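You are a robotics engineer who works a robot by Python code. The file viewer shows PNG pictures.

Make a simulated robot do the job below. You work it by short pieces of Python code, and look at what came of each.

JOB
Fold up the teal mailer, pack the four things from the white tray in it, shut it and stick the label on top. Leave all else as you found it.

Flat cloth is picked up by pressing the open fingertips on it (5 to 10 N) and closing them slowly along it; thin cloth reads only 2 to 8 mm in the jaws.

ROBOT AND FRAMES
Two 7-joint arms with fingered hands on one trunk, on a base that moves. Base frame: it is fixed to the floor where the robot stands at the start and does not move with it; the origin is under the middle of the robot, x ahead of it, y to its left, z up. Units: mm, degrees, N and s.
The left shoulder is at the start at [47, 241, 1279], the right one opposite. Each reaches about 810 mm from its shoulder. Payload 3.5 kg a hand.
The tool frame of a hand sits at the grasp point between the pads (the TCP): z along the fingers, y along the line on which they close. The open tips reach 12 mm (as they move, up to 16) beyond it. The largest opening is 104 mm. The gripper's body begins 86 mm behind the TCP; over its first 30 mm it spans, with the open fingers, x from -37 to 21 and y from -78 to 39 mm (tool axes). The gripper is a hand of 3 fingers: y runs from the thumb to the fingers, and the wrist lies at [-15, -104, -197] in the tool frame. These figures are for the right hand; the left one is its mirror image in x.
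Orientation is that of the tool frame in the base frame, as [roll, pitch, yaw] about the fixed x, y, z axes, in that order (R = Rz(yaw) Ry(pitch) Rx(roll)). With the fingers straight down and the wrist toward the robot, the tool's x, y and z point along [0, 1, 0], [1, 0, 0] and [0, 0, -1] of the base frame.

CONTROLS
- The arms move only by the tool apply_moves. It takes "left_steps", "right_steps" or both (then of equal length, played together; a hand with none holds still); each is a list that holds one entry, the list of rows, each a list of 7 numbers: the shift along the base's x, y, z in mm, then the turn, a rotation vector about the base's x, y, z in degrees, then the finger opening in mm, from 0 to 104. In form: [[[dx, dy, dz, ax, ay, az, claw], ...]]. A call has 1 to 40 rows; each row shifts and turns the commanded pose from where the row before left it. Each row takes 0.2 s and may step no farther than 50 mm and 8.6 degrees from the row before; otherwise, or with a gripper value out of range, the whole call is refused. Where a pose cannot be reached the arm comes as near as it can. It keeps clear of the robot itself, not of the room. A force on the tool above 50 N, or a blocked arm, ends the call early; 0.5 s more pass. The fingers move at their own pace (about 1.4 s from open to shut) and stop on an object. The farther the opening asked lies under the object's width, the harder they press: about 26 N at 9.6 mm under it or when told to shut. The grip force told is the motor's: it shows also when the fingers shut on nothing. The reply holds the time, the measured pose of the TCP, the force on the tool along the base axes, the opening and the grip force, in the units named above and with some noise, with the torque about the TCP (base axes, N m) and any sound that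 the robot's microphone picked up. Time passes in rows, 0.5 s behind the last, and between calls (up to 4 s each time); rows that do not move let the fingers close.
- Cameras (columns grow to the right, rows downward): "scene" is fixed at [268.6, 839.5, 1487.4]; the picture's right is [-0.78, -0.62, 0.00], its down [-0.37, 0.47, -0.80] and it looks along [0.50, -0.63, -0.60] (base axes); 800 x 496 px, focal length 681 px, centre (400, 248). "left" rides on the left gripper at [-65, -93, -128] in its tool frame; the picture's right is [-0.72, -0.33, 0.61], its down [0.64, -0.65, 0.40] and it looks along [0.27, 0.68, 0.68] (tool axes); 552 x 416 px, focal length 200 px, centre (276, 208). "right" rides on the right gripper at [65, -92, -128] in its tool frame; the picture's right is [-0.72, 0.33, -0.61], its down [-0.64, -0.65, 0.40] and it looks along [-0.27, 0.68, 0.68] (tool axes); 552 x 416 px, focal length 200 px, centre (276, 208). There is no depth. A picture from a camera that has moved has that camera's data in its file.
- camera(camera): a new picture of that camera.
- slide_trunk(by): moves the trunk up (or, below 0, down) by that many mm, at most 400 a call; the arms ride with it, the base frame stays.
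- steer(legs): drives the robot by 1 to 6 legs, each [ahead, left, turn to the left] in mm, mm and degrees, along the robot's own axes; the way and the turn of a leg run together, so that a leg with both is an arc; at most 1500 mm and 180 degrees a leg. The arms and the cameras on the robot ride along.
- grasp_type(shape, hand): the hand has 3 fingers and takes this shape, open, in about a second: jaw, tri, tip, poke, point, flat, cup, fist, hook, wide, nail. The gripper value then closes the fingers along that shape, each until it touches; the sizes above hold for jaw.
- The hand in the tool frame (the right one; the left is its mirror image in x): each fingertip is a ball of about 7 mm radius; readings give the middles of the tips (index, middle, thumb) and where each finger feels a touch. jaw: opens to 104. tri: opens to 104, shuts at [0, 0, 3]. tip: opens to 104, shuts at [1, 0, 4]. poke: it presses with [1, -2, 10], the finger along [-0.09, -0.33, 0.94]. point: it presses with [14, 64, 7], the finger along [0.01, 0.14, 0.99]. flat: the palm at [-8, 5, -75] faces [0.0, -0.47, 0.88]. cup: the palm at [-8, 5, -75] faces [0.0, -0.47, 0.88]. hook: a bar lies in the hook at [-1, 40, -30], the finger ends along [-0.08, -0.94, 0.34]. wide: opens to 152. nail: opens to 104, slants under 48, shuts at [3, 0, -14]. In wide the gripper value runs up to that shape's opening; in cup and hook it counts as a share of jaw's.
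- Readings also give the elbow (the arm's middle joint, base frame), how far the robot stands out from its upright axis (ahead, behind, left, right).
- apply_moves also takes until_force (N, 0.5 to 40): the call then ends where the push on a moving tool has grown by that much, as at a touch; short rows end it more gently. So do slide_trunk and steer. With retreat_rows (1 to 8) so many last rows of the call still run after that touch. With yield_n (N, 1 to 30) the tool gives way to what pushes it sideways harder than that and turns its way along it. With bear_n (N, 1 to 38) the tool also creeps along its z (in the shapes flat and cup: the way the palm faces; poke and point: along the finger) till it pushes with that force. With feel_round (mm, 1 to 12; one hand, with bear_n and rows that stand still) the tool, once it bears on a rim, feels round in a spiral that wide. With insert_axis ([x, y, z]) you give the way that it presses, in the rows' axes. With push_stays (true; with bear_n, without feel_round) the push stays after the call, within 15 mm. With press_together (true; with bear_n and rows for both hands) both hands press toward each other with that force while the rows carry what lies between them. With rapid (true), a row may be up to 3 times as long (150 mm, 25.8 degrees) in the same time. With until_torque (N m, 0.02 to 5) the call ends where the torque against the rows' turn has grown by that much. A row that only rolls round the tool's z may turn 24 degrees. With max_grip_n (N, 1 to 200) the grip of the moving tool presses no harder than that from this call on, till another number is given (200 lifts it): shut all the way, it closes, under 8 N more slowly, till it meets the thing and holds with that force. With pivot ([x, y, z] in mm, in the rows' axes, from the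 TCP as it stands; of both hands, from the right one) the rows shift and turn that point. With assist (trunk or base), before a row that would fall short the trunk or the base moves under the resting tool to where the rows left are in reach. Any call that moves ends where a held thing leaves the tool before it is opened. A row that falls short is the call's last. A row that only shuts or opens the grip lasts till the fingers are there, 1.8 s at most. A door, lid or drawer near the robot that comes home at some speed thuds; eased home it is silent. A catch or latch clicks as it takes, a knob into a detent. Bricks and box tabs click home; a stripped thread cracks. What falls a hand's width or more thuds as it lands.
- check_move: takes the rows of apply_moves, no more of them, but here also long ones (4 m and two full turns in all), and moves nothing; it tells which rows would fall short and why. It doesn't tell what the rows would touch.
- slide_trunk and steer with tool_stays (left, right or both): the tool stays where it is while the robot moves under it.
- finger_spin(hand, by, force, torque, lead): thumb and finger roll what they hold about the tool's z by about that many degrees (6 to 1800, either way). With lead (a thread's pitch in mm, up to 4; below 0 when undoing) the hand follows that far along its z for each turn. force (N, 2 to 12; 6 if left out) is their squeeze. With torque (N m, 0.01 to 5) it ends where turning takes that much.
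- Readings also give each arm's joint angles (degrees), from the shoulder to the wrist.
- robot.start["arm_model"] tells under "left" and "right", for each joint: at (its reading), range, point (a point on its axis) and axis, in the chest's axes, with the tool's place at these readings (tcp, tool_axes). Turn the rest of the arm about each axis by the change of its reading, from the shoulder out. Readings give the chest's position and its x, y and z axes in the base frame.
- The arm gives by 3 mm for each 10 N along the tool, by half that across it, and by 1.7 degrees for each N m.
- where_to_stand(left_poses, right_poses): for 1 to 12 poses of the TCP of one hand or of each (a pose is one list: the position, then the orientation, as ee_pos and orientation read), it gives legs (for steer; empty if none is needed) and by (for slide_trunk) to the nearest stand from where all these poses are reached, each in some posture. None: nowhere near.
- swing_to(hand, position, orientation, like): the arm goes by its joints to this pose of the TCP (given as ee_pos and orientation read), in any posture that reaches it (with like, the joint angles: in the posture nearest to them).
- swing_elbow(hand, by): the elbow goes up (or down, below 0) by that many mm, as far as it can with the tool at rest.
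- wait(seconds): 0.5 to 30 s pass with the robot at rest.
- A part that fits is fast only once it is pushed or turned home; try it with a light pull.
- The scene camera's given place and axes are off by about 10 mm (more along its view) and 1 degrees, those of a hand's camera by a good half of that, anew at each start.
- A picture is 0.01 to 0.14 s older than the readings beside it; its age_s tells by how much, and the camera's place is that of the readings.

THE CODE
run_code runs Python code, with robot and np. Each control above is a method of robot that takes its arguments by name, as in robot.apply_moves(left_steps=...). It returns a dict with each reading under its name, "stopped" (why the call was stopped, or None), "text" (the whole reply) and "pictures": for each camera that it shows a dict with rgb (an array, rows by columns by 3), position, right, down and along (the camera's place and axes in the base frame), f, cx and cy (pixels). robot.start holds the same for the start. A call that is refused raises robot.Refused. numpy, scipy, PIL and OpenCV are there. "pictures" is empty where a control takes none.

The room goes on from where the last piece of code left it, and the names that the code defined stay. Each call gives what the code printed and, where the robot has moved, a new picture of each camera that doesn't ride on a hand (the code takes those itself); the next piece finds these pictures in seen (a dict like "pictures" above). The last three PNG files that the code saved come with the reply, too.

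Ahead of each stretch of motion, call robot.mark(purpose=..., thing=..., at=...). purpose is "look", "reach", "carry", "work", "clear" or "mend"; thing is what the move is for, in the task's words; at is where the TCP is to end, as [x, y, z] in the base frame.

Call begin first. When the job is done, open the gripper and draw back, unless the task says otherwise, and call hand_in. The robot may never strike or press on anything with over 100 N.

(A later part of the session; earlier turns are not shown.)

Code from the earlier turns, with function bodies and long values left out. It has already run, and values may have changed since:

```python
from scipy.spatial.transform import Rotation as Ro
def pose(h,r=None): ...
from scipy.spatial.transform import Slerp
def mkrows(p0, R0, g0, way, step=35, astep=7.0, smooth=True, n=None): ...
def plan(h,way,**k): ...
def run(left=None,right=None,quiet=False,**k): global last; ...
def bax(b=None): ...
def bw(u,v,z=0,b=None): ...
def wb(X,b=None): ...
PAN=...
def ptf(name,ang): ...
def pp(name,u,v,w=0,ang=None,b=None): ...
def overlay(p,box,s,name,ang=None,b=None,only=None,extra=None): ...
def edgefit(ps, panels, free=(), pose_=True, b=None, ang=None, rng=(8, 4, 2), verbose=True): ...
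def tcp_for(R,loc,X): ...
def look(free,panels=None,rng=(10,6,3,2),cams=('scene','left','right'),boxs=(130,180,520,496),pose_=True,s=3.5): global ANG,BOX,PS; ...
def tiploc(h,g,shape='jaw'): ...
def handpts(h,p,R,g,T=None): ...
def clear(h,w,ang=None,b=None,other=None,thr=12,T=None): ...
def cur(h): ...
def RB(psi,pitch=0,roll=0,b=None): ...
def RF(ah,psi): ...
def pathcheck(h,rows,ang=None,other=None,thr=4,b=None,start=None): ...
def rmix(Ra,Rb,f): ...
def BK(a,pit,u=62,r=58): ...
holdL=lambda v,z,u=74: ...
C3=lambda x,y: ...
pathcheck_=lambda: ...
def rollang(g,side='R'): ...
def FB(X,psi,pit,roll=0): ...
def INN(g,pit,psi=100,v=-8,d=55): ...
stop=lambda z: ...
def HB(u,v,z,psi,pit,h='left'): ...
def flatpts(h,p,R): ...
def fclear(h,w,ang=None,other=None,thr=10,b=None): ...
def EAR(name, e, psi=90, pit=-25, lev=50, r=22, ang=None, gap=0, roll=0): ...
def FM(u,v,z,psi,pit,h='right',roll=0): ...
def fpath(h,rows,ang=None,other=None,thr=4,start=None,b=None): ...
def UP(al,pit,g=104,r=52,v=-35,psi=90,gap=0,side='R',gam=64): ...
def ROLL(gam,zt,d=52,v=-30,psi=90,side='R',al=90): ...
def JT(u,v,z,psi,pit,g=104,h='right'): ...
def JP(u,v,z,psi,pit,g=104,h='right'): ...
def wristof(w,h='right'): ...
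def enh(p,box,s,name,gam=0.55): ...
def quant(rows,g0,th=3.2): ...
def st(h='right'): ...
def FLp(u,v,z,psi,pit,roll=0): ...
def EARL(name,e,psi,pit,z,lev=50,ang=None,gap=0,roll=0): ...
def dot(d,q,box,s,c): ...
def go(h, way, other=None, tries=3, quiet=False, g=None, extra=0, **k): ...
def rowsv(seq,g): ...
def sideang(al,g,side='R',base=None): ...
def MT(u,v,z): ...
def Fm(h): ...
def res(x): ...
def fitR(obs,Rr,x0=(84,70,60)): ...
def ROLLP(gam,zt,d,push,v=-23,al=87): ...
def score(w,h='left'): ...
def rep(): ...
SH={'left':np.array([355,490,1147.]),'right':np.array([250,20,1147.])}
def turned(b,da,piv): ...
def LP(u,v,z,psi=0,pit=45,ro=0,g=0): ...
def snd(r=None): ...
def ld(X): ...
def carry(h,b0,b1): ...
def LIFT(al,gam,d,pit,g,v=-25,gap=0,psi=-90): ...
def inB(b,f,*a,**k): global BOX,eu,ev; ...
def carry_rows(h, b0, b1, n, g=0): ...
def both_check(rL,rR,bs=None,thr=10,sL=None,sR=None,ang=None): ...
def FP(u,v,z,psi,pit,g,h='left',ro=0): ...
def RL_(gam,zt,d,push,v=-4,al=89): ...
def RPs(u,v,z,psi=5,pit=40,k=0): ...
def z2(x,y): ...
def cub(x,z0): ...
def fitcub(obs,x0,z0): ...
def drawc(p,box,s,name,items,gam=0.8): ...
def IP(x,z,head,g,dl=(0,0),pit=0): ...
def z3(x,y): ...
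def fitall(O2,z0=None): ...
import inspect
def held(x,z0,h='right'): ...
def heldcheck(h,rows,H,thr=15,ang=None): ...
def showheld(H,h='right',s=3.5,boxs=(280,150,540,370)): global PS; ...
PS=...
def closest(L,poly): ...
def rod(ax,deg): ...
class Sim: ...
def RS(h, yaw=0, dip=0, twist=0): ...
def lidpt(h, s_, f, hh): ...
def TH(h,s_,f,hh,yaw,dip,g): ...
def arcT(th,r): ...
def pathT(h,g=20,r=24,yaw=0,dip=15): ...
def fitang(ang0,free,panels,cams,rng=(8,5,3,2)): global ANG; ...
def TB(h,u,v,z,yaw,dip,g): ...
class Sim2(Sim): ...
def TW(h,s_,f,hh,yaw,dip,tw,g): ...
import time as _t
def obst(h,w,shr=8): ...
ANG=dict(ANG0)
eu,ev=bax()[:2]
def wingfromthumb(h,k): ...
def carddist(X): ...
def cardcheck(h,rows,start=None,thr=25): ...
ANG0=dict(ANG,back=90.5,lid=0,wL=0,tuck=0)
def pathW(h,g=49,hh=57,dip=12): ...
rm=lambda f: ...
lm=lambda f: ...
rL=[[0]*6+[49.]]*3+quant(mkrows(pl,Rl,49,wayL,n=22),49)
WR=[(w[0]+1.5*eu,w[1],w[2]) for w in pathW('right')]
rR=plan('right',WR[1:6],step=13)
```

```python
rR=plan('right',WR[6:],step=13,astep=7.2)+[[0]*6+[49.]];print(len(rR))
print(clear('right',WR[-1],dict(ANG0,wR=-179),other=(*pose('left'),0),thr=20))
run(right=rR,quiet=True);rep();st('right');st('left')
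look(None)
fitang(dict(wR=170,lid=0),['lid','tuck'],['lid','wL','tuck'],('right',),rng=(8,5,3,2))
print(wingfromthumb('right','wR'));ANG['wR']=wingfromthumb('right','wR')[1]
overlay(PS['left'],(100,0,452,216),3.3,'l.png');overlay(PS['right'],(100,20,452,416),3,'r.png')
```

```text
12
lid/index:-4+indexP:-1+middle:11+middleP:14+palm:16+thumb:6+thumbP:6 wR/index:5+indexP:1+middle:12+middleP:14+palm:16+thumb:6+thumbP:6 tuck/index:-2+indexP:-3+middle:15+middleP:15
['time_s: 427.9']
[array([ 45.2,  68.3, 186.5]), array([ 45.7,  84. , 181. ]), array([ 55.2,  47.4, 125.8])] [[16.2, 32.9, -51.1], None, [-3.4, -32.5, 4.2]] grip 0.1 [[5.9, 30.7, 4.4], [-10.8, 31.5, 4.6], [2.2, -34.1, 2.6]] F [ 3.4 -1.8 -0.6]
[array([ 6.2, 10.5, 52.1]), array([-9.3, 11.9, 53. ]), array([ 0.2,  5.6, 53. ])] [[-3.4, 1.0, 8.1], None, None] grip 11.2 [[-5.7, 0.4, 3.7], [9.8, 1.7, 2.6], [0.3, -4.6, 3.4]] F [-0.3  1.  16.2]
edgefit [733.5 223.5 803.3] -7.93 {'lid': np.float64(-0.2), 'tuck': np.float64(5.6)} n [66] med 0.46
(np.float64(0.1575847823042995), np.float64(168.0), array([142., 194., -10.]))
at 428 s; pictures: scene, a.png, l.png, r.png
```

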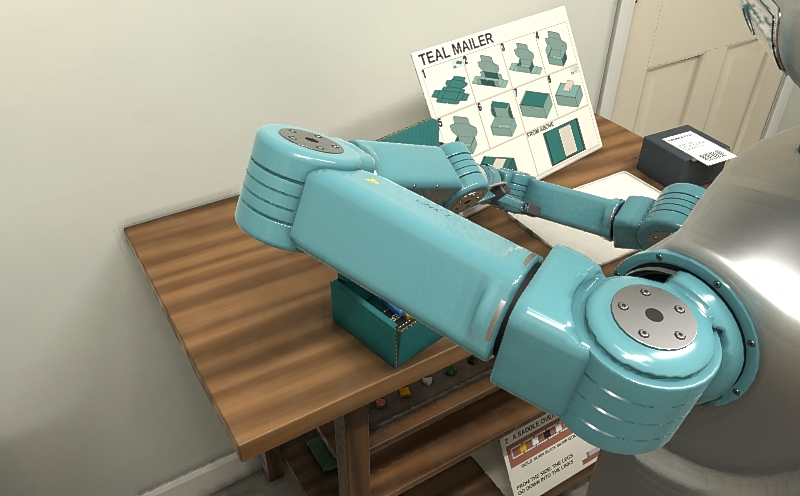

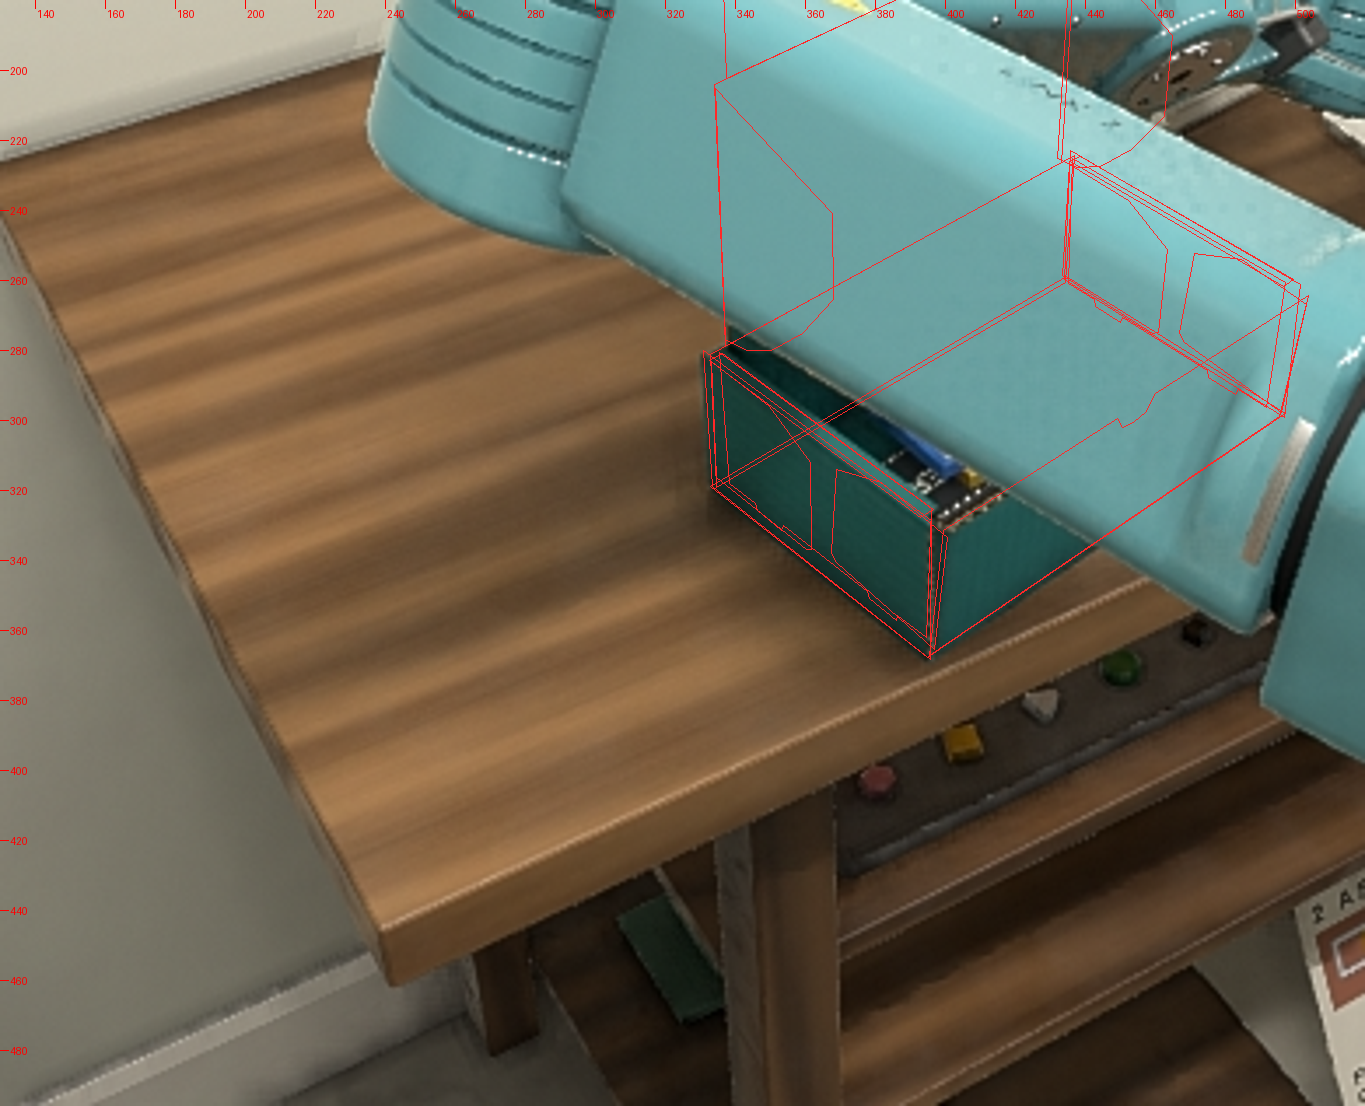

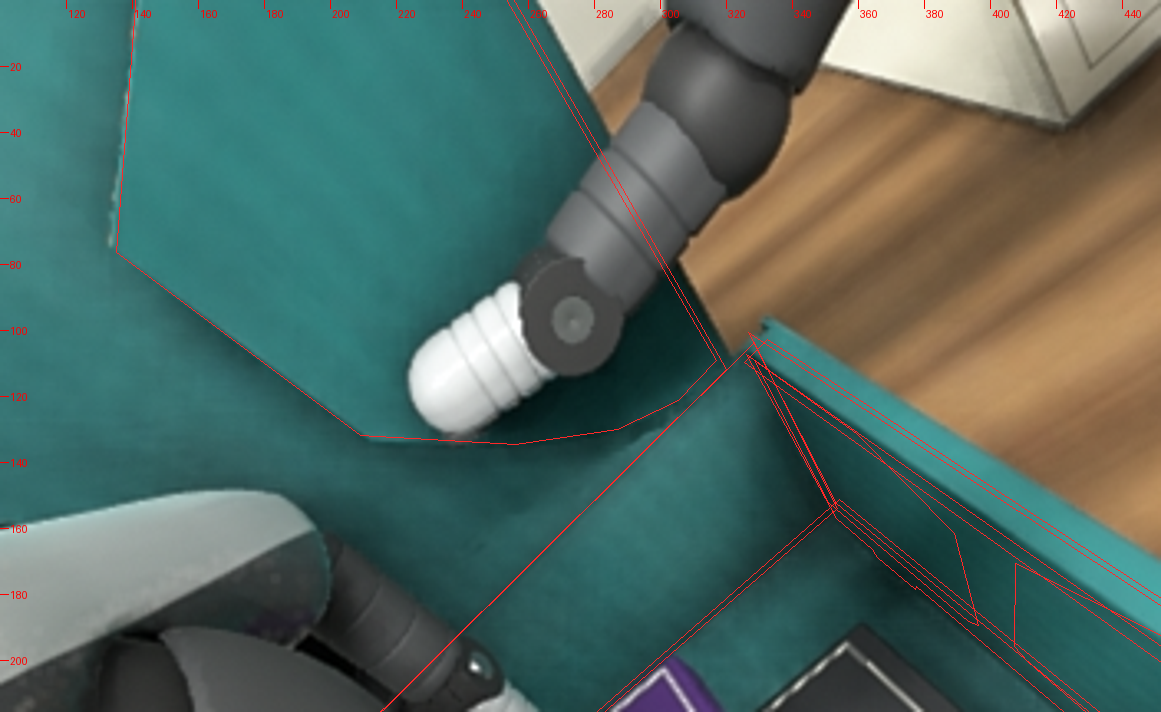

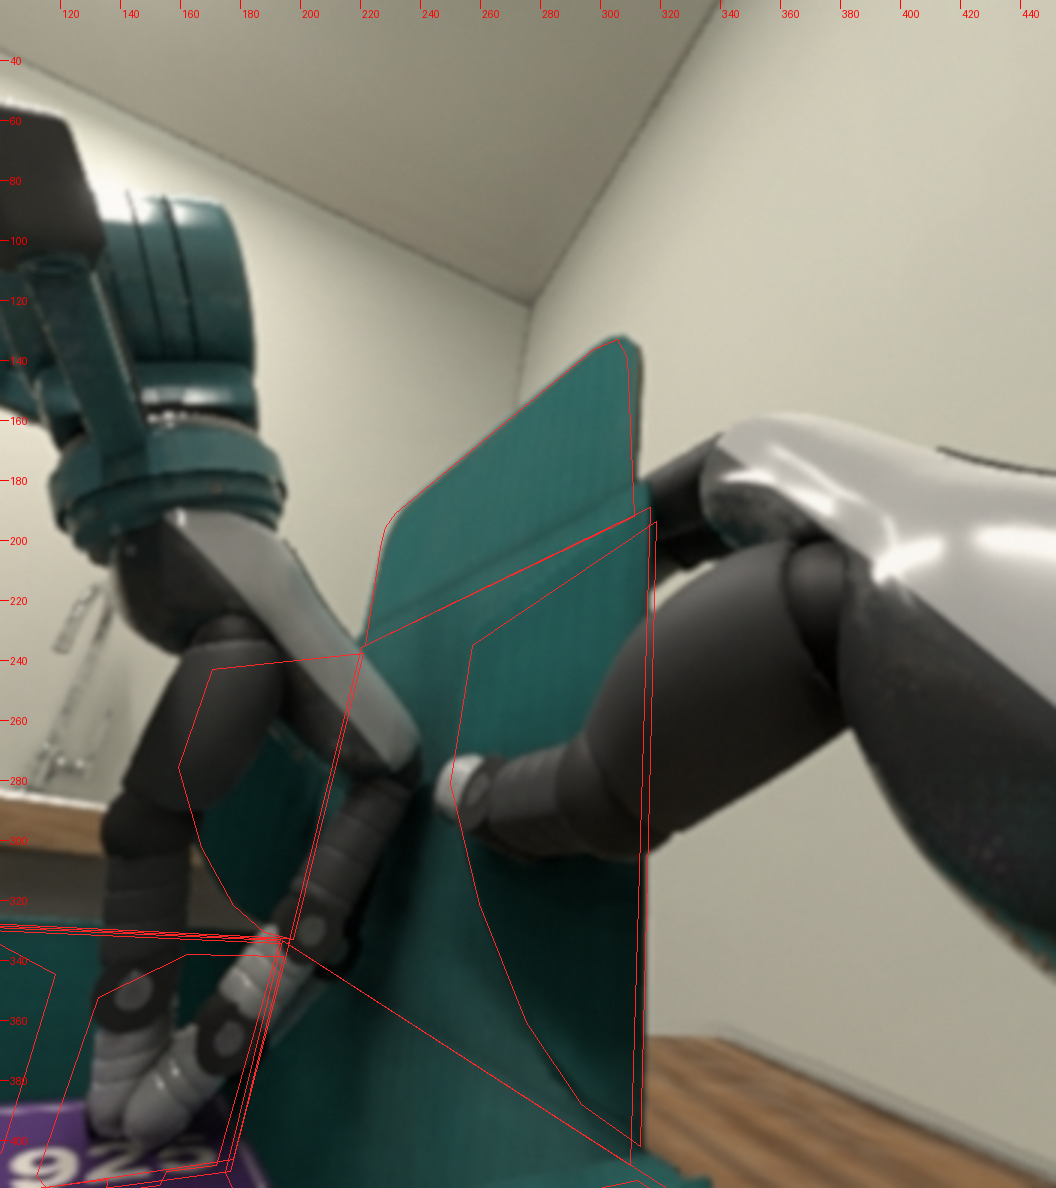

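```python
w1=TW('right',49,12,56,0,8,70,49)
Wb=[TW('right',42,25,56,0,10,58,49),TW('right',30,35,56,0,12,38,49),TW('right',10,47,56,-2,14,12,49),TW('right',-14,52,54,-6,15,0,49),TW('right',-36,52,44,-12,15,0,49)]
rR=mkrows(*WR[-1],[w1],n=1)+[[0]*6+[49.]]+mkrows(*w1,Wb,step=22,astep=8.2);print(len(rR),max(np.linalg.norm(r[3:6]) for r in rR))
t=robot.check_move(right_steps=[rR])['text'];print(t)
run(right=rR[:2],quiet=True);rep();st('right')
robot.mark(purpose='clear',thing='right wing of the lid',at=[float(v) for v in Wb[-1][0]])
run(right=rR[2:],quiet=True);rep();st('right');st('left')
PAN['lid']=('back',(0,140),(1,0,0),[(-97.3,140),(97.3,140),(97.3,271),(-97.3,271)])
PAN['tuck']=('lid',(0,271),(1,0,0),[(-91.5,271),(91.5,271),(91.5,320),(87.5,331),(76,336),(-76,336),(-87.5,331),(-91.5,320)])
for k,sg in(('wR',1),('wL',-1)):
    PAN[k]=(PAN[k][0],PAN[k][1],PAN[k][2],[(sg*a,b) for a,b in[(97.3,142),(110,144),(125,152),(144,171),(162,198),(162,240),(97.3,266)]])
look(None)
fitang(dict(wR=91,lid=0,tuck=0),['lid','wR'],['lid','wR','tuck'],('right','left'),rng=(8,5,3,2))
overlay(PS['left'],(100,0,552,416),2.5,'l.png');overlay(PS['right'],(0,20,452,416),2.7,'r.png')
```

```text
12 7.7585764664418715
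every row is in reach
right fingertips at the last pose, as now bent (base frame): [[790.0, 95.0, 923.0], [792.0, 91.0, 907.0], [726.0, 89.0, 919.0]]
['time_s: 428.8']
[array([ 43.5,  68.2, 186.4]), array([ 43.8,  82.9, 179.5]), array([ 53.8,  48.8, 124.6])] [[16.8, 33.9, -53.0], None, [-3.1, -31.5, 3.4]] grip 0.1 [[5.4, 32.8, 4.1], [-10.8, 31.5, 4.6], [1.9, -32.7, 2.3]] F [ 6.5 -4.  -0.6]
['time_s: 431.3']
[array([118.6,  73.4, 117.6]), array([122. ,  75.4, 101.3]), array([133.6,  12.2, 112. ])] None grip 0.0 [[5.9, 30.2, 4.0], [-10.8, 31.5, 4.6], [0.0, -32.8, 3.4]] F [-0.  -0.6 -0.1]
[array([ 6.1, 10.7, 52.1]), array([-9.4, 12.1, 53. ]), array([-1.7,  5.3, 53.8])] [[-2.4, 0.3, 7.2], None, None] grip 10.7 [[-5.7, 0.4, 3.7], [9.8, 1.7, 2.6], [2.1, -5.1, 2.6]] F [-1.4  0.8 15.6]
edgefit [733.5 223.5 803.3] -7.93 {'lid': np.float64(-1.5), 'wR': np.float64(90.8)} n [99, 2] med 0.75
at 431 s; pictures: scene, a.png, l.png, r.png
```

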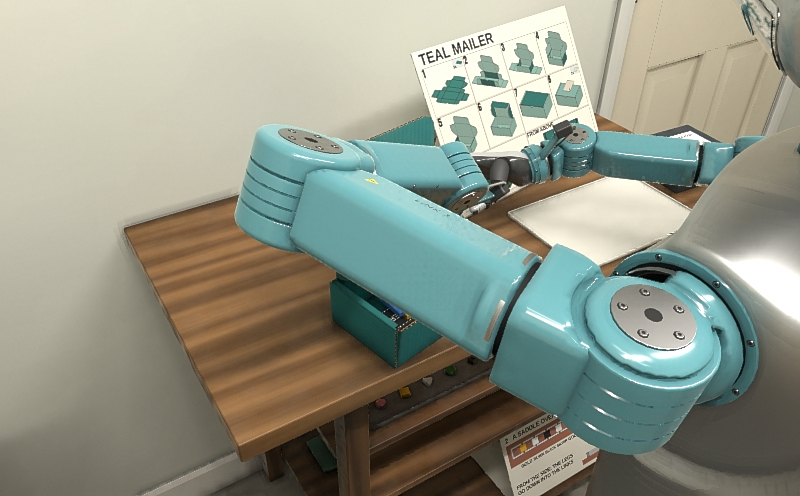

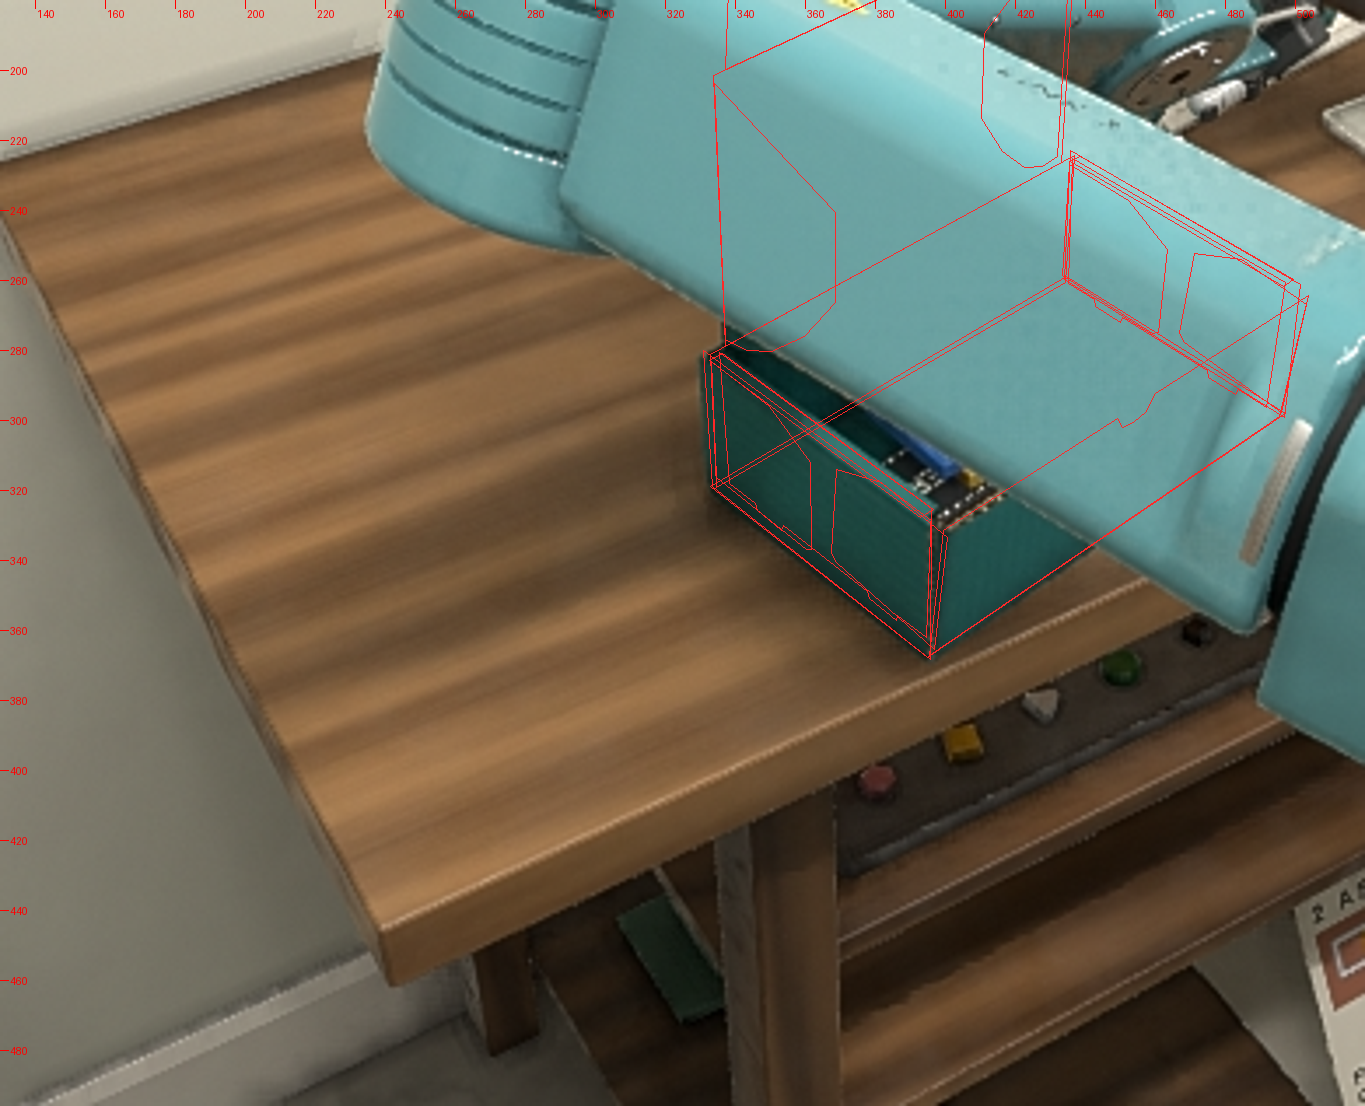

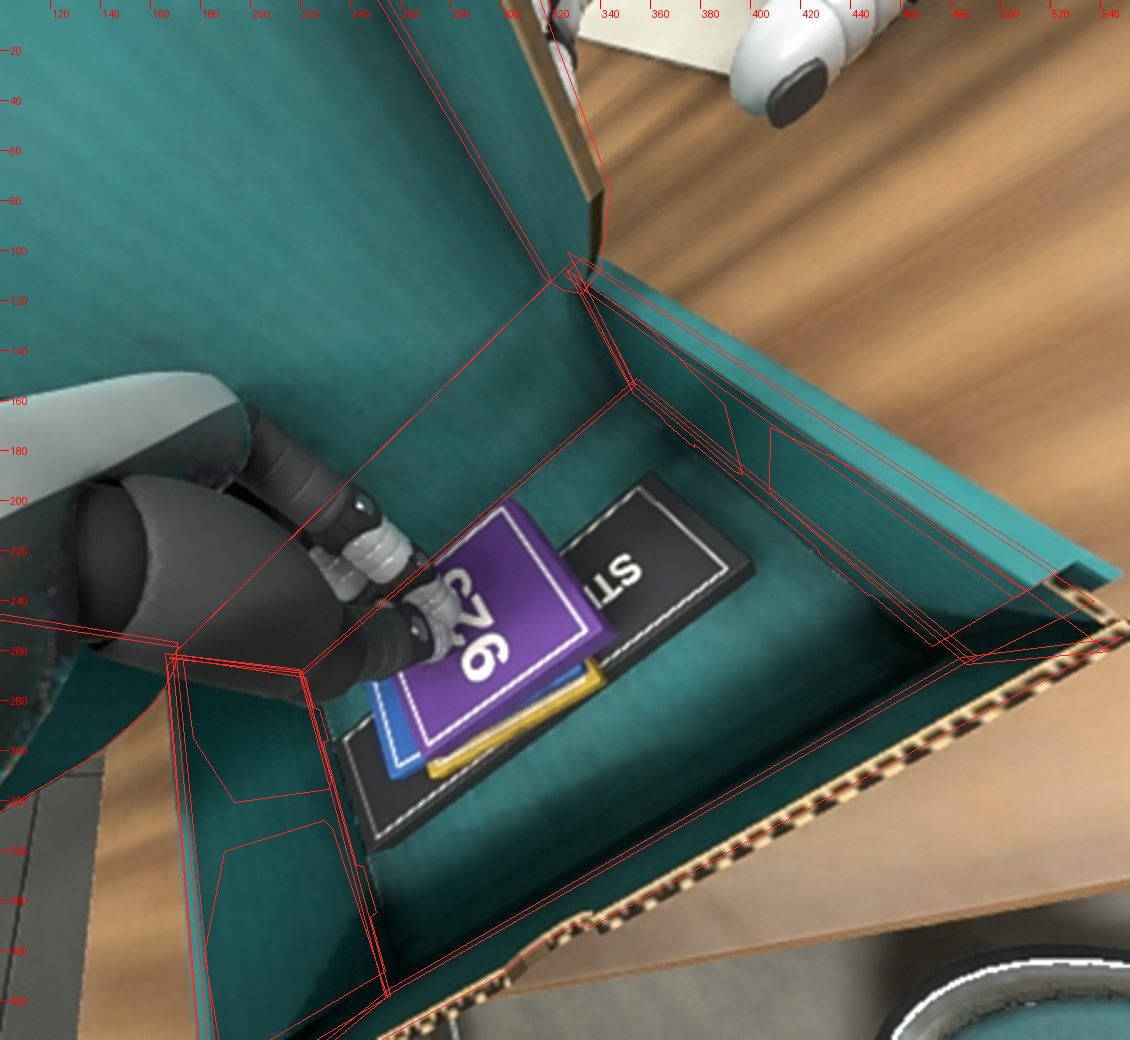

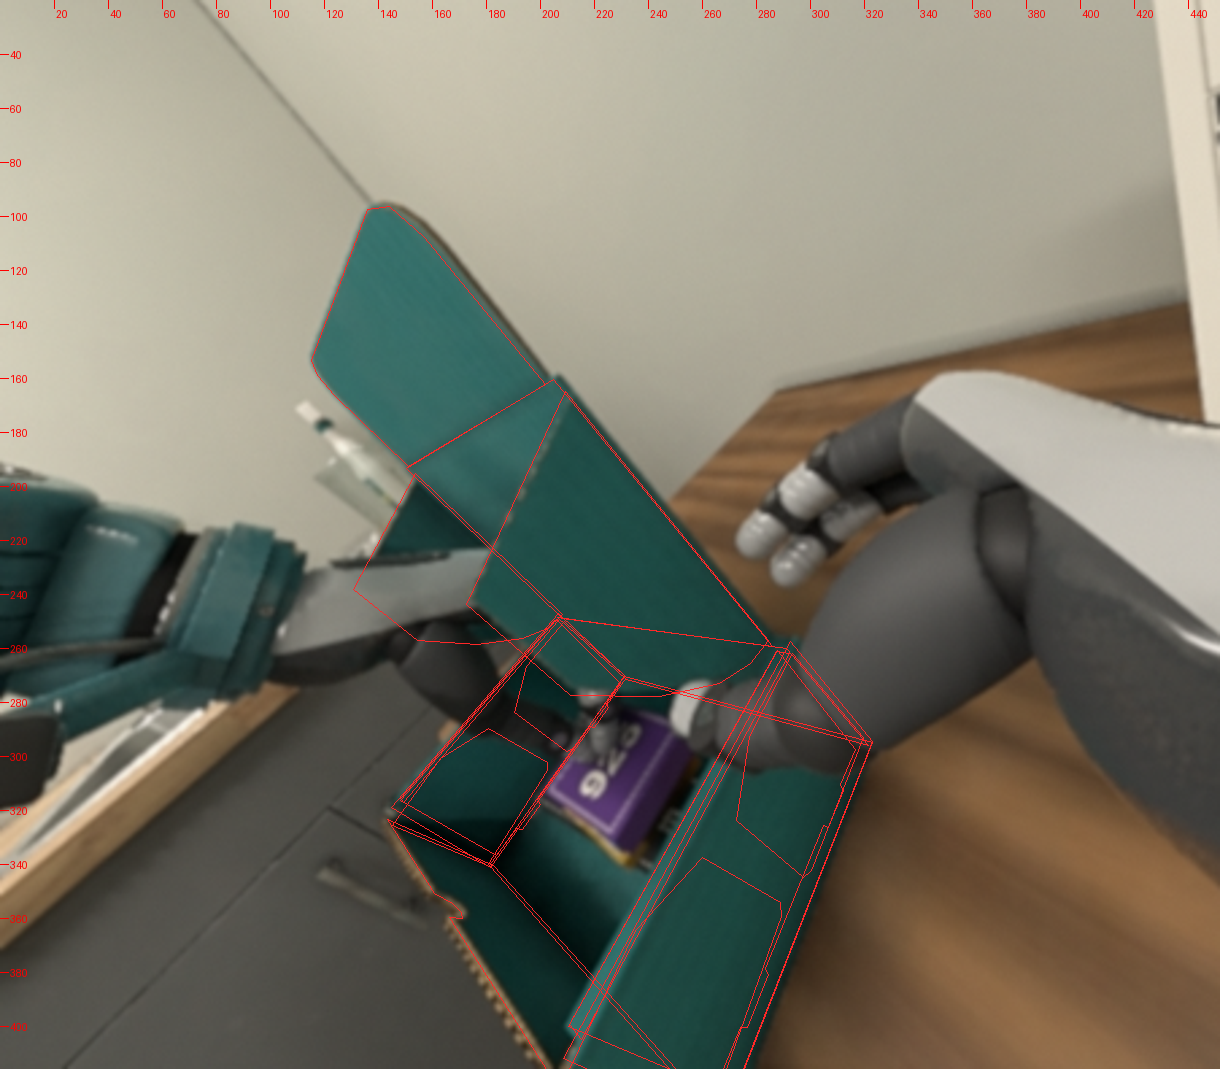

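```python
BOX,ANG=edgefit([PS[c] for c in ('scene','left','right')],['front','oR','oL','lid','wR','tuck'],free=['lid','back','front'],rng=(3,2),ang=dict(ANG,wR=93));eu,ev=bax()[:2]
KC=0.85/52
class Sim3(Sim2):
    def plast(s,q):
        r=np.minimum(np.maximum(s.rest,0.7*(q-41)),0.7*(q+41))
        if 'back' in s.d: r[s.d.index('back')]=76.
        return r
    def forces(s,q,X,Rd,N,commit=False):
        tau=super().forces(q,X,Rd,N,commit);T,H=s.fk(q);R,t=T['tuck'];P=R@np.array([0,336,-2.5])+t
        Rf,tf=ptf('front',s.ang);L=(P-tf)@Rf;top=L[1]+138.5
        if top>0 and -4<L[2]<0:
            pn=-L[2]
            if pn<top: n=Rf[:,2];fn=s.kn*pn;d=-Rf[:,1];F=fn*(n+s.mub*s.sgn*d)
            else: F=s.kn*top*(-Rf[:,1]);fn=-s.kn*top
            for j,dn in enumerate(s.d):
                if dn in('back','lid','tuck'): tau[j]+=np.cross(P-H[dn][0],F)@H[dn][1]
            if commit: s.info.append(f'tip/front N{fn:.1f}')
        if commit: s.info.append(f'tip gap {L[2]:.0f} depth {top:.0f}')
        return tau
Sim3.sgn=1
AT=dict(ANG,back=90,lid=0,tuck=0,wL=93,wR=93)
def PT(al,ps,s_,pit,g,u=45,A=None):
    # pinch on the tuck
    X=pp('tuck',u,271+s_,-1.25,dict(A or AT,lid=al,tuck=ps));R=RB(0,pit);return (tcp_for(R,[0,0,3.3],X),R,g)
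def FT(al,ps,s_,pit,g,u=45,A=None):
    # fingertips on the tuck's outer face
    X=pp('tuck',u,271+s_,-9.5,dict(A or AT,lid=al,tuck=ps));R=RB(0,pit);return (tcp_for(R,[0,tiploc('left',g)[0,1],4],X),R,g)
def pathC(s0=43):
    W=[PT(0,0,s0,18,26),PT(0,0,s0,18,0),PT(2,15,s0,28,0),PT(3,35,s0,42,0),PT(4,55,s0,55,0),PT(5,75,s0,66,0),PT(6,94,s0,74,0),
       FT(8,99,s0-3,70,30),FT(20,102,s0-6,64,36),FT(35,103,s0-9,57,40),FT(50,104,s0-11,51,40),FT(62,104,s0-13,47,40),FT(73,102,s0-15,45,40)]
    return W
WC=pathC()
for mu in(0.3,0.6):
    print(mu);S_=Sim3(['back','lid','tuck'],AT,mu,lim=(87.5,92.6));S_.run('left',WC,ds=1.5);print(S_.Fmax)
for w in WC: print(wb(w[0]).round(0),np.linalg.norm(wristof(w,'left')-SH['left']).round(0),end=' | ')
```

```text
edgefit [733.5 223.7 803.3] -7.68 {'lid': np.float64(1.3), 'back': np.float64(89.1), 'front': np.float64(86.6)} n [101, 47, 166] med 0.46
0.3
   1 [87.  3.  5.] rest [76.  0.  0.] F [-0.   0.  -0.3] ['tuck/middle@(34,314) N4.2 r0.3', 'tuck/thumb@(45,313) N9.3 r0.3', 'tuck/index@(51,315) N5.1 r0.3', 'tip gap 147 depth -189'] 
   2 [87.  7.  9.] rest [76.  0.  0.] F [ 0.   0.2 -1.9] ['tuck/middle@(34,314) N4.3 r0.2', 'tuck/thumb@(45,313) N9.3 r0.0', 'tuck/index@(51,315) N5.3 r0.2', 'tip gap 127 depth -188'] 
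   3 [87.  9. 28.] rest [76.  0.  0.] F [ 0.   1.  -4.9] ['tuck/middle@(34,312) N5.0 r0.3', 'tuck/thumb@(45,312) N8.4 r0.2', 'tuck/index@(51,313) N5.5 r0.3', 'tip gap 102 depth -180'] 
   4 [87. 10. 49.] rest [76.  0.  6.] F [ 0.   1.4 -5.3] ['tuck/middle@(34,310) N6.0 r0.3', 'tuck/thumb@(45,313) N8.2 r0.1', 'tuck/index@(51,311) N5.9 r0.3', 'tip gap 81 depth -164'] 
   5 [87. 11. 70.] rest [76.  0. 21.] F [ 0.   1.6 -5.4] ['tuck/middle@(34,308) N7.6 r0.3', 'tuck/thumb@(45,313) N9.3 r0.2', 'tuck/index@(51,309) N6.7 r0.3', 'tip gap 68 depth -142'] 
   6 [87. 12. 90.] rest [76.  0. 34.] F [  0.    3.  -13.2] ['tuck/middle@(34,308) N13.6 r0.1', 'tuck/thumb@(45,336) N11.6 r0.3', 'tuck/index@(51,309) N11.9 r0.1', 'tip gap 64 depth -119'] 
   7 [93. 23. 38.] rest [76.  0. 37.] F [-0.  -0.2 -0.9] ['tuck/middle@(34,272) N0.2 r0.3', 'tuck/index@(51,273) N0.7 r0.3', 'tip gap 27 depth -148'] 
   8 [93. 35. 37.] rest [76.  0. 37.] F [-0.  -0.2 -1.2] ['lid/middle@(34,271) N0.3 r0.3', 'lid/index@(51,271) N0.3 r0.3', 'tuck/middle@(34,271) N0.3 r0.3', 'tuck/index@(51,271) N0.3 r0.3', 'tip gap -2 depth -123'] 
   9 [93. 49. 37.] rest [76.  6. 37.] F [ 0.  -0.7 -0.8] ['lid/middle@(34,271) N0.5 r0.3', 'tuck/middle@(34,271) N0.5 r0.3', 'tip gap -30 depth -85'] 
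   10 [93. 64. 25.] rest [76. 16. 37.] F [-0.  -1.1 -1.1] ['lid/middle@(34,271) N1.0 r0.3', 'tuck/middle@(34,271) N1.0 r0.3', 'tuck/thumb@(46,336) N0.6 r0.3', 'tip gap -49 depth -55'] 
   11 [93. 75. 10.] rest [76. 24. 36.] F [ 0.  -1.3 -1.6] ['lid/middle@(34,271) N1.5 r0.3', 'tuck/middle@(34,271) N1.5 r0.3', 'tuck/thumb@(46,336) N1.1 r0.3', 'tip gap -58 depth -34'] 
   12 [93. 86. -0.] rest [76. 31. 28.] F [-0.  -0.2 -2. ] ['lid/middle@(34,271) N1.4 r0.3', 'tuck/middle@(34,272) N1.8 r0.3', 'tuck/thumb@(46,336) N1.4 r0.3', 'tip gap -62 depth -11'] 
3.0055130579628626
0.6
   1 [87.  2.  6.] rest [76.  0.  0.] F [ 0.   0.1 -2.1] ['tuck/middle@(34,314) N4.3 r0.6', 'tuck/thumb@(45,314) N9.2 r0.4', 'tuck/index@(51,315) N5.1 r0.6', 'tip gap 147 depth -189'] 
   2 [87.  7. 12.] rest [76.  0.  0.] F [ 0.   0.3 -3.1] ['tuck/middle@(34,314) N4.4 r0.5', 'tuck/thumb@(45,313) N9.1 r0.2', 'tuck/index@(51,315) N5.2 r0.5', 'tip gap 126 depth -188'] 
   3 [87.  8. 31.] rest [76.  0.  0.] F [ 0.   1.  -5.1] ['tuck/middle@(34,313) N5.1 r0.6', 'tuck/thumb@(45,313) N8.4 r0.2', 'tuck/index@(51,314) N5.5 r0.6', 'tip gap 102 depth -180'] 
   4 [87.  9. 51.] rest [76.  0.  7.] F [ 0.   1.4 -5.2] ['tuck/middle@(34,311) N6.1 r0.6', 'tuck/thumb@(45,314) N8.3 r0.4', 'tuck/index@(51,312) N5.9 r0.6', 'tip gap 82 depth -163'] 
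   5 [87. 10. 72.] rest [76.  0. 22.] F [ 0.   1.6 -5.3] ['tuck/middle@(34,310) N7.7 r0.6', 'tuck/thumb@(45,315) N9.5 r0.6', 'tuck/index@(51,311) N6.8 r0.6', 'tip gap 69 depth -141'] 
   6 [87. 11. 91.] rest [76.  0. 35.] F [  0.    2.6 -11.3] ['tuck/middle@(34,310) N12.8 r0.3', 'tuck/thumb@(45,334) N12.3 r0.6', 'tuck/index@(51,311) N11.1 r0.4', 'tip gap 66 depth -119'] 
   7 [93. 23. 39.] rest [76.  0. 38.] F [ 0.   0.2 -1.6] ['tuck/middle@(34,272) N0.5 r0.6', 'tuck/index@(51,273) N0.9 r0.6', 'tip gap 27 depth -147'] 
   8 [93. 35. 38.] rest [76.  0. 38.] F [-0.   0.1 -1.6] ['lid/middle@(34,271) N0.4 r0.6', 'lid/index@(51,271) N0.3 r0.6', 'tuck/middle@(34,271) N0.4 r0.6', 'tuck/index@(51,271) N0.3 r0.6', 'tip gap -3 depth -122'] 
   9 [93. 49. 38.] rest [76.  6. 38.] F [ 0.  -1.  -0.6] ['lid/middle@(34,271) N0.5 r0.6', 'tuck/middle@(34,271) N0.5 r0.6', 'tip gap -30 depth -84'] 
   10 [93. 64. 25.] rest [76. 16. 38.] F [-0.  -1.8 -0.8] ['lid/middle@(34,271) N1.0 r0.6', 'tuck/middle@(34,271) N1.0 r0.6', 'tuck/thumb@(46,336) N0.5 r0.6', 'tip gap -49 depth -55'] 
   11 [93. 75. 10.] rest [76. 24. 36.] F [ 0.  -2.2 -1.4] ['lid/middle@(34,271) N1.5 r0.4', 'tuck/middle@(34,271) N1.5 r0.6', 'tuck/thumb@(46,336) N1.0 r0.6', 'tip gap -58 depth -34'] 
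   12 [93. 86. -1.] rest [76. 31. 28.] F [-0.  -1.6 -1.9] ['lid/middle@(34,271) N1.5 r0.6', 'tuck/middle@(34,272) N1.8 r0.6', 'tuck/thumb@(46,336) N1.2 r0.6', 'tip gap -62 depth -12'] 
4.332932345896551
[ 45.  66. 249.] 404.0 | [ 45.  66. 249.] 404.0 | [ 45.  48. 247.] 368.0 | [ 45.  31. 239.] 338.0 | [ 45.  18. 226.] 332.0 | [ 45.  10. 211.] 347.0 | [ 45.   8. 195.] 370.0 | [ 45.  -3. 179.] 364.0 | [ 45. -28. 162.] 347.0 | [ 45. -55. 139.] 333.0 | [ 45. -75. 113.] 329.0 | [ 45. -85.  89.] 331.0 | [ 45. -91.  67.] 339.0 |
at 431 s; pictures: none, as the robot has not moved
```

```python
def step2(s,X,Rd,N):
    q=s.q.copy();n=len(q);lim=0.12
    for it in range(120):
        t=s.forces(q,X,Rd,N)
        if np.abs(t).max()<1.0: break
        J=np.stack([(s.forces(q+0.004*np.eye(n)[j],X,Rd,N)-t)/0.004 for j in range(n)],1)
        A=-J+np.eye(n)*1.0;e=np.linalg.eigvals(A).real.min()
        if e<0.5: A=A+np.eye(n)*(1.5-e)
        dq=np.linalg.solve(A,t);m=np.abs(dq/np.array([2,1,4])).max();q+=dq*min(1,lim/m)
    s.q=q;s.forces(q,X,Rd,N,True);s.err=np.abs(t).max()
Sim3.step=step2
def sub(a,b,n):
    S=Slerp([0,1],Ro.from_matrix([a[1],b[1]]));return [(a[0]+(b[0]-a[0])*f,S(f).as_matrix(),a[2]+(b[2]-a[2])*f) for f in np.linspace(0,1,n+1)[1:]]
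t0=_t.time()
S_=Sim3(['back','lid','tuck'],AT,0.45,lim=(87.5,92.6));S_.run('left',WC[:7],ds=0.7,pr=False);S_.run('left',[WC[6]]+sub(WC[6],WC[7],6),ds=0.4);print(_t.time()-t0)
```

```text
1 [87. 11. 93.] rest [76.  0. 36.] F [-0.   2.2 -8.2] ['tuck/middle@(34,309) N8.2 r0.2', 'tuck/thumb@(45,336) N6.0 r0.5', 'tuck/index@(51,310) N6.3 r0.3', 'tip gap 65 depth -116'] 
   2 [87. 11. 95.] rest [76.  0. 38.] F [ 0.   1.7 -4.1] ['tuck/middle@(34,310) N3.2 r0.1', 'tuck/index@(51,310) N1.2 r0.3', 'tip gap 64 depth -114'] 
   3 [93. 22. 39.] rest [76.  0. 38.] F [ 0.  -0.4 -0.3] ['tuck/index@(51,274) N0.5 r0.5', 'tip gap 31 depth -150'] 
   4 [93. 22. 39.] rest [76.  0. 38.] F [-0.  -0.1 -0.9] ['tuck/middle@(34,273) N0.2 r0.5', 'tuck/index@(51,274) N0.7 r0.3', 'tip gap 29 depth -149'] 
   5 [93. 23. 39.] rest [76.  0. 38.] F [ 0.  -0.  -1.2] ['tuck/middle@(34,273) N0.3 r0.4', 'tuck/index@(51,274) N0.8 r0.5', 'tip gap 28 depth -148'] 
   6 [93. 23. 39.] rest [76.  0. 38.] F [-0.  -0.  -1.2] ['tuck/middle@(34,272) N0.4 r0.5', 'tuck/index@(51,273) N0.7 r0.5', 'tip gap 27 depth -147'] 
9.426369428634644
at 431 s; pictures: none, as the robot has not moved
```

```python
import copy
S_=Sim3(['back','lid','tuck'],AT,0.45,lim=(87.5,92.6));S_.run('left',WC[:7],ds=0.7,pr=False);SV=copy.deepcopy(S_)
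ww=sub(WC[6],WC[7],60)
S_.run('left',[WC[6]]+ww[:18],ds=5,pr=False)
S_.run('left',ww[17:32],ds=5)
```

```text
1 [87. 11. 95.] rest [76.  0. 38.] F [ 0.   1.7 -4.2] ['tuck/middle@(34,310) N3.2 r0.1', 'tuck/index@(51,310) N1.2 r0.3', 'tip gap 65 depth -114'] 
   2 [87. 11. 95.] rest [76.  0. 38.] F [ 0.   1.7 -4.1] ['tuck/middle@(34,310) N3.2 r0.1', 'tuck/index@(51,310) N1.2 r0.3', 'tip gap 64 depth -114'] 
   3 [87. 11. 95.] rest [76.  0. 38.] F [-0.   1.7 -4.1] ['tuck/middle@(34,310) N3.2 r0.1', 'tuck/index@(51,310) N1.2 r0.3', 'tip gap 64 depth -114'] 
   4 [87. 11. 95.] rest [76.  0. 38.] F [ 0.   1.7 -4.1] ['tuck/middle@(34,310) N3.2 r0.1', 'tuck/index@(51,310) N1.2 r0.3', 'tip gap 64 depth -113'] 
   5 [87. 11. 95.] rest [76.  0. 38.] F [-0.   1.7 -4.1] ['tuck/middle@(34,310) N3.2 r0.1', 'tuck/index@(51,310) N1.2 r0.3', 'tip gap 64 depth -113'] 
   6 [87. 11. 95.] rest [76.  0. 38.] F [ 0.   1.7 -4.1] ['tuck/middle@(34,310) N3.2 r0.1', 'tuck/index@(51,310) N1.2 r0.3', 'tip gap 64 depth -113'] 
   7 [87. 11. 95.] rest [76.  0. 38.] F [-0.   1.7 -4.1] ['tuck/middle@(34,310) N3.2 r0.1', 'tuck/index@(51,310) N1.2 r0.3', 'tip gap 64 depth -113'] 
   8 [87. 11. 95.] rest [76.  0. 38.] F [ 0.   1.7 -4.1] ['tuck/middle@(34,310) N3.2 r0.1', 'tuck/index@(51,310) N1.2 r0.3', 'tip gap 64 depth -113'] 
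   9 [87. 12. 95.] rest [76.  0. 38.] F [ 0.   1.7 -4.1] ['tuck/middle@(34,310) N3.3 r0.1', 'tuck/index@(51,310) N1.2 r0.3', 'tip gap 64 depth -113'] 
   10 [92. 22. 70.] rest [76.  0. 38.] F [ 0.2  2.3 -3.7] ['lid/middle@(34,271) N2.4 r0.0', 'lid/index@(51,271) N0.9 r0.0', 'tuck/middle@(34,271) N2.4 r0.5', 'tuck/index@(51,271) N1.0 r0.5', 'tuck/thumbP@(46,336) N4.0 r0.0', 'tip gap 23 depth -117'] err478
   11 [93. 22. 38.] rest [76.  0. 38.] F [-0.  -0.4 -0.3] ['tuck/index@(51,274) N0.5 r0.4', 'tip gap 31 depth -150'] 
   12 [93. 22. 38.] rest [76.  0. 38.] F [ 0.  -0.4 -0.3] ['tuck/index@(51,274) N0.5 r0.5', 'tip gap 31 depth -150'] 
   13 [93. 22. 38.] rest [76.  0. 38.] F [ 0.  -0.4 -0.4] ['tuck/index@(51,274) N0.5 r0.4', 'tip gap 31 depth -150'] 
   14 [93. 22. 38.] rest [76.  0. 38.] F [ 0.  -0.4 -0.4] ['tuck/index@(51,274) N0.5 r0.3', 'tip gap 30 depth -150']
at 431 s; pictures: none, as the robot has not moved
```

```python
src=inspect.getsource(handpts).replace('def handpts','def handptsF').replace('k=int(np.linalg.norm(b-a)/6)+2','k=10');exec(src)
def runF(s,h,way,ds=1.0,pr=True):
    for j,(a,b) in enumerate(zip(way[:-1],way[1:])):
        n=int(max(np.linalg.norm(b[0]-a[0])/ds,Ro.from_matrix(b[1]@a[1].T).magnitude()*57.3/ds,abs(a[2]-b[2])/2/ds))+1
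        for w in sub(a,b,n):
            X,Rd,N=handptsF(h,*w);s.step(wb(X),Rd,N)
        if pr: print('  ',j+1,s.q.round(0),'rest',s.rest.round(0),'F',s.F.round(1),s.info,'' if s.err<3 else f'err{s.err:.0f}')
Sim3.run=runF
AT=dict(ANG,back=88.5,lid=0,tuck=0,wL=93,wR=93)
def pathC(s0=45):
    W=[PT(2,0,s0,16,26),PT(2,0,s0,16,0),PT(3,15,s0,27,0),PT(4,35,s0,42,0),PT(5,55,s0,56,0),PT(6,75,s0,68,0),PT(7,90,s0,77,0),
       FT(9,96,s0-4,74,28),FT(21,101,s0-7,67,34),FT(36,102,s0-10,59,38),FT(51,103,s0-12,52,38),FT(63,103,s0-14,48,38),FT(74,101,s0-16,45,38)]
    return W
WC=pathC()
for mu in(0.3,0.6):
    t0=_t.time();print(mu);S_=Sim3(['back','lid','tuck'],AT,mu,lim=(87.5,92.6));S_.run('left',WC,ds=0.8);print(S_.Fmax,_t.time()-t0)
for w in WC[-4:]: print(clear('left',w,dict(AT,lid=-60),thr=14))
```

```text
0.3
   1 [87.  3.  4.] rest [76.  0.  0.] F [-0.   0.  -0.4] ['tuck/middle@(34,316) N4.2 r0.3', 'tuck/thumb@(45,316) N9.3 r0.3', 'tuck/index@(51,317) N5.0 r0.3', 'tip gap 148 depth -189'] 
   2 [87.  6. 11.] rest [76.  0.  0.] F [-0.   0.3 -2.8] ['tuck/middle@(34,316) N4.3 r0.2', 'tuck/thumb@(45,315) N9.2 r0.0', 'tuck/index@(51,317) N5.2 r0.3', 'tip gap 130 depth -188'] 
   3 [87.  7. 31.] rest [76.  0.  0.] F [-0.   0.9 -4.9] ['tuck/middle@(34,314) N5.0 r0.3', 'tuck/thumb@(45,315) N8.4 r0.2', 'tuck/index@(51,315) N5.5 r0.3', 'tip gap 105 depth -180'] 
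   4 [87.  8. 51.] rest [76.  0.  7.] F [-0.   1.3 -5. ] ['tuck/middle@(34,313) N5.9 r0.3', 'tuck/thumb@(45,315) N8.2 r0.0', 'tuck/index@(51,314) N5.8 r0.3', 'tip gap 85 depth -164'] 
   5 [87.  9. 72.] rest [76.  0. 22.] F [-0.   1.5 -5. ] ['tuck/middle@(34,311) N7.2 r0.3', 'tuck/thumb@(45,315) N9.1 r0.2', 'tuck/index@(51,312) N6.5 r0.3', 'tip gap 71 depth -142'] 
   6 [87. 10. 88.] rest [76.  0. 33.] F [-0.   1.7 -5.5] ['tuck/middle@(34,310) N8.7 r0.3', 'tuck/thumb@(45,316) N10.5 r0.3', 'tuck/index@(51,311) N7.4 r0.3', 'tip gap 66 depth -123'] 
   7 [87. 11. 94.] rest [76.  0. 37.] F [-0.   1.6 -4. ] ['tuck/middle@(34,311) N3.1 r0.1', 'tuck/index@(51,312) N1.2 r0.3', 'tip gap 64 depth -115'] 
   8 [87. 22. 99.] rest [76.  0. 41.] F [-0.   2.2 -3.8] ['tuck/middle@(34,311) N3.7 r0.0', 'tuck/index@(51,311) N0.6 r0.3', 'tip gap 45 depth -93'] 
   9 [ 87.  36. 100.] rest [76.  0. 42.] F [-0.   2.7 -3.4] ['tuck/middle@(34,311) N4.1 r0.1', 'tuck/index@(51,311) N0.3 r0.3', 'tip gap 25 depth -67'] 
   10 [ 87.  50. 101.] rest [76.  6. 43.] F [ 0.   3.4 -2.8] ['tuck/middle@(34,311) N4.2 r0.1', 'tuck/index@(51,311) N0.2 r0.3', 'tip gap 11 depth -36'] 
   11 [ 87.  61. 100.] rest [76. 14. 43.] F [ 0.   3.8 -2.2] ['tuck/middle@(34,311) N4.0 r0.2', 'tuck/index@(51,311) N0.3 r0.3', 'tip gap 5 depth -10'] 
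   12 [87. 71. 99.] rest [76. 21. 43.] F [-0.   4.  -1.5] ['tuck/middle@(34,311) N3.8 r0.2', 'tuck/index@(51,310) N0.4 r0.3', 'tip gap 2 depth 13'] 
3.990158788844128 12.335355281829834
0.6
   1 [87.  2.  5.] rest [76.  0.  0.] F [-0.   0.1 -2.1] ['tuck/middle@(34,316) N4.3 r0.5', 'tuck/thumb@(45,316) N9.2 r0.3', 'tuck/index@(51,317) N5.0 r0.6', 'tip gap 148 depth -189'] 
   2 [87.  5. 13.] rest [76.  0.  0.] F [-0.   0.3 -3.6] ['tuck/middle@(34,316) N4.4 r0.5', 'tuck/thumb@(45,315) N9.0 r0.2', 'tuck/index@(51,317) N5.2 r0.5', 'tip gap 129 depth -188'] 
   3 [87.  6. 32.] rest [76.  0.  0.] F [-0.   0.9 -5. ] ['tuck/middle@(34,315) N5.1 r0.6', 'tuck/thumb@(45,315) N8.4 r0.2', 'tuck/index@(51,316) N5.5 r0.6', 'tip gap 105 depth -179'] 
   4 [87.  8. 53.] rest [76.  0.  8.] F [-0.   1.3 -4.9] ['tuck/middle@(34,313) N5.9 r0.6', 'tuck/thumb@(45,316) N8.3 r0.4', 'tuck/index@(51,314) N5.8 r0.6', 'tip gap 85 depth -163'] 
   5 [87.  9. 73.] rest [76.  0. 23.] F [-0.   1.5 -4.9] ['tuck/middle@(34,312) N7.3 r0.6', 'tuck/thumb@(45,317) N9.2 r0.6', 'tuck/index@(51,313) N6.5 r0.6', 'tip gap 72 depth -141'] 
   6 [87.  9. 89.] rest [76.  0. 34.] F [-0.   1.6 -5.3] ['tuck/middle@(34,312) N8.6 r0.4', 'tuck/thumb@(45,318) N10.6 r0.6', 'tuck/index@(51,313) N7.4 r0.5', 'tip gap 69 depth -123'] 
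   7 [87. 10. 95.] rest [76.  0. 38.] F [-0.   1.6 -3.8] ['tuck/middle@(34,313) N3.0 r0.1', 'tuck/index@(51,314) N1.1 r0.4', 'tip gap 66 depth -115'] 
   8 [ 87.  21. 100.] rest [76.  0. 41.] F [-0.   2.1 -3.6] ['tuck/middle@(34,313) N3.6 r0.0', 'tuck/index@(51,314) N0.5 r0.6', 'tip gap 47 depth -94'] 
   9 [ 87.  35. 100.] rest [76.  0. 42.] F [-0.   2.6 -3.2] ['tuck/middle@(34,313) N4.0 r0.1', 'tuck/index@(51,314) N0.1 r0.6', 'tip gap 26 depth -68'] 
   10 [ 87.  49. 101.] rest [76.  5. 43.] F [ 0.   3.2 -2.7] ['tuck/middle@(34,313) N4.0 r0.1', 'tuck/index@(51,313) N0.1 r0.6', 'tip gap 12 depth -38'] 
   11 [ 87.  60. 101.] rest [76. 13. 43.] F [ 0.   3.6 -2.1] ['tuck/middle@(34,313) N3.9 r0.2', 'tuck/index@(51,313) N0.2 r0.6', 'tip gap 6 depth -13'] 
   12 [87. 70. 99.] rest [76. 20. 43.] F [-0.   3.7 -1.5] ['tuck/middle@(34,313) N3.7 r0.2', 'tuck/index@(51,313) N0.3 r0.6', 'tip gap 3 depth 11'] 
3.755340777267263 12.070469856262207



front/index:7+middle:6
at 431 s; pictures: none, as the robot has not moved
```

```python
far=(np.array([[0,0,900.]]),np.array([1.]),np.array(['x']))
for al in (66,70,74,80,86,90):
    out=[]
    for mub in (0.0,0.2,0.35,0.5):
        S_=Sim3(['back','lid','tuck'],dict(AT,back=88,lid=al,tuck=100),0.4,lim=(87.5,92.6),rest={'lid':0.7*(al-41),'tuck':43},mub=mub);S_.sgn=-1
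        best=None
        for ps_ in np.arange(104,80,-0.05):
            q=np.array([88.,al,ps_]);t=S_.forces(q,*far)
            if t[2]>0: best=(round(ps_),round(t[1]+17));break
        out.append(best)
    S_.forces(q,*far,commit=True);print(al,out,S_.info[-1])
def BS(u,v,z,yaw,dip,g):
    R=RS('right',yaw,dip);T=tiploc('right',g);return (tcp_for(R,(T[0]+T[1])/2,bw(u,v,z)),R,g)
print(wb(pp('back',70,115,-2.5)))
wBS=BS(72,78.5,46,-32,15,104)
print(clear('right',wBS,thr=40));X,Rd,N=handpts('right',*wBS);d=carddist(X)-Rd;print(N[d.argmin()],d.min())
for w in WC[-3:]: print(clear('left',w,dict(AT,lid=-60),other=wBS,thr=40))
```

```text
66 [(97, -151), (97, -76), (97, -29), (97, 9)] tip gap -1 depth 2
70 [(97, -127), (97, -55), (97, -12), (97, 38)] tip gap -1 depth 12
74 [(96, -106), (96, -41), (96, 10), (96, 62)] tip gap -1 depth 21
80 [(94, -76), (94, -16), (94, 34), (94, 84)] tip gap -1 depth 36
86 [(91, -56), (91, 9), (91, 38), (91, 83)] tip gap -1 depth 50
90 [(88, -50), (88, 10), (88, 55), (88, 99)] tip gap -1 depth 59
[70.         68.96381254 46.72609759]
base/middle:33 back/index:2+indexP:18+middle:4+middleP:18 eFR/thumb:21 eBR/index:17+indexP:19+middle:15+middleP:19+thumb:31 oR/index:18+indexP:20+middle:16+middleP:19+palm:40+thumb:19 sR/index:22+indexP:25+middle:31+middleP:32+thumb:28 iR/index:20+indexP:25+middle:19+middleP:25+thumb:26 lid/index:12+indexP:19+middle:27+middleP:29 wR/index:17+indexP:21+middle:29+middleP:31 table/middle:33
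palm 57.35753680384154
front/thumb:19
front/index:30+middle:30+thumb:18
front/index:7+middle:6+thumb:26
at 431 s; pictures: none, as the robot has not moved
```

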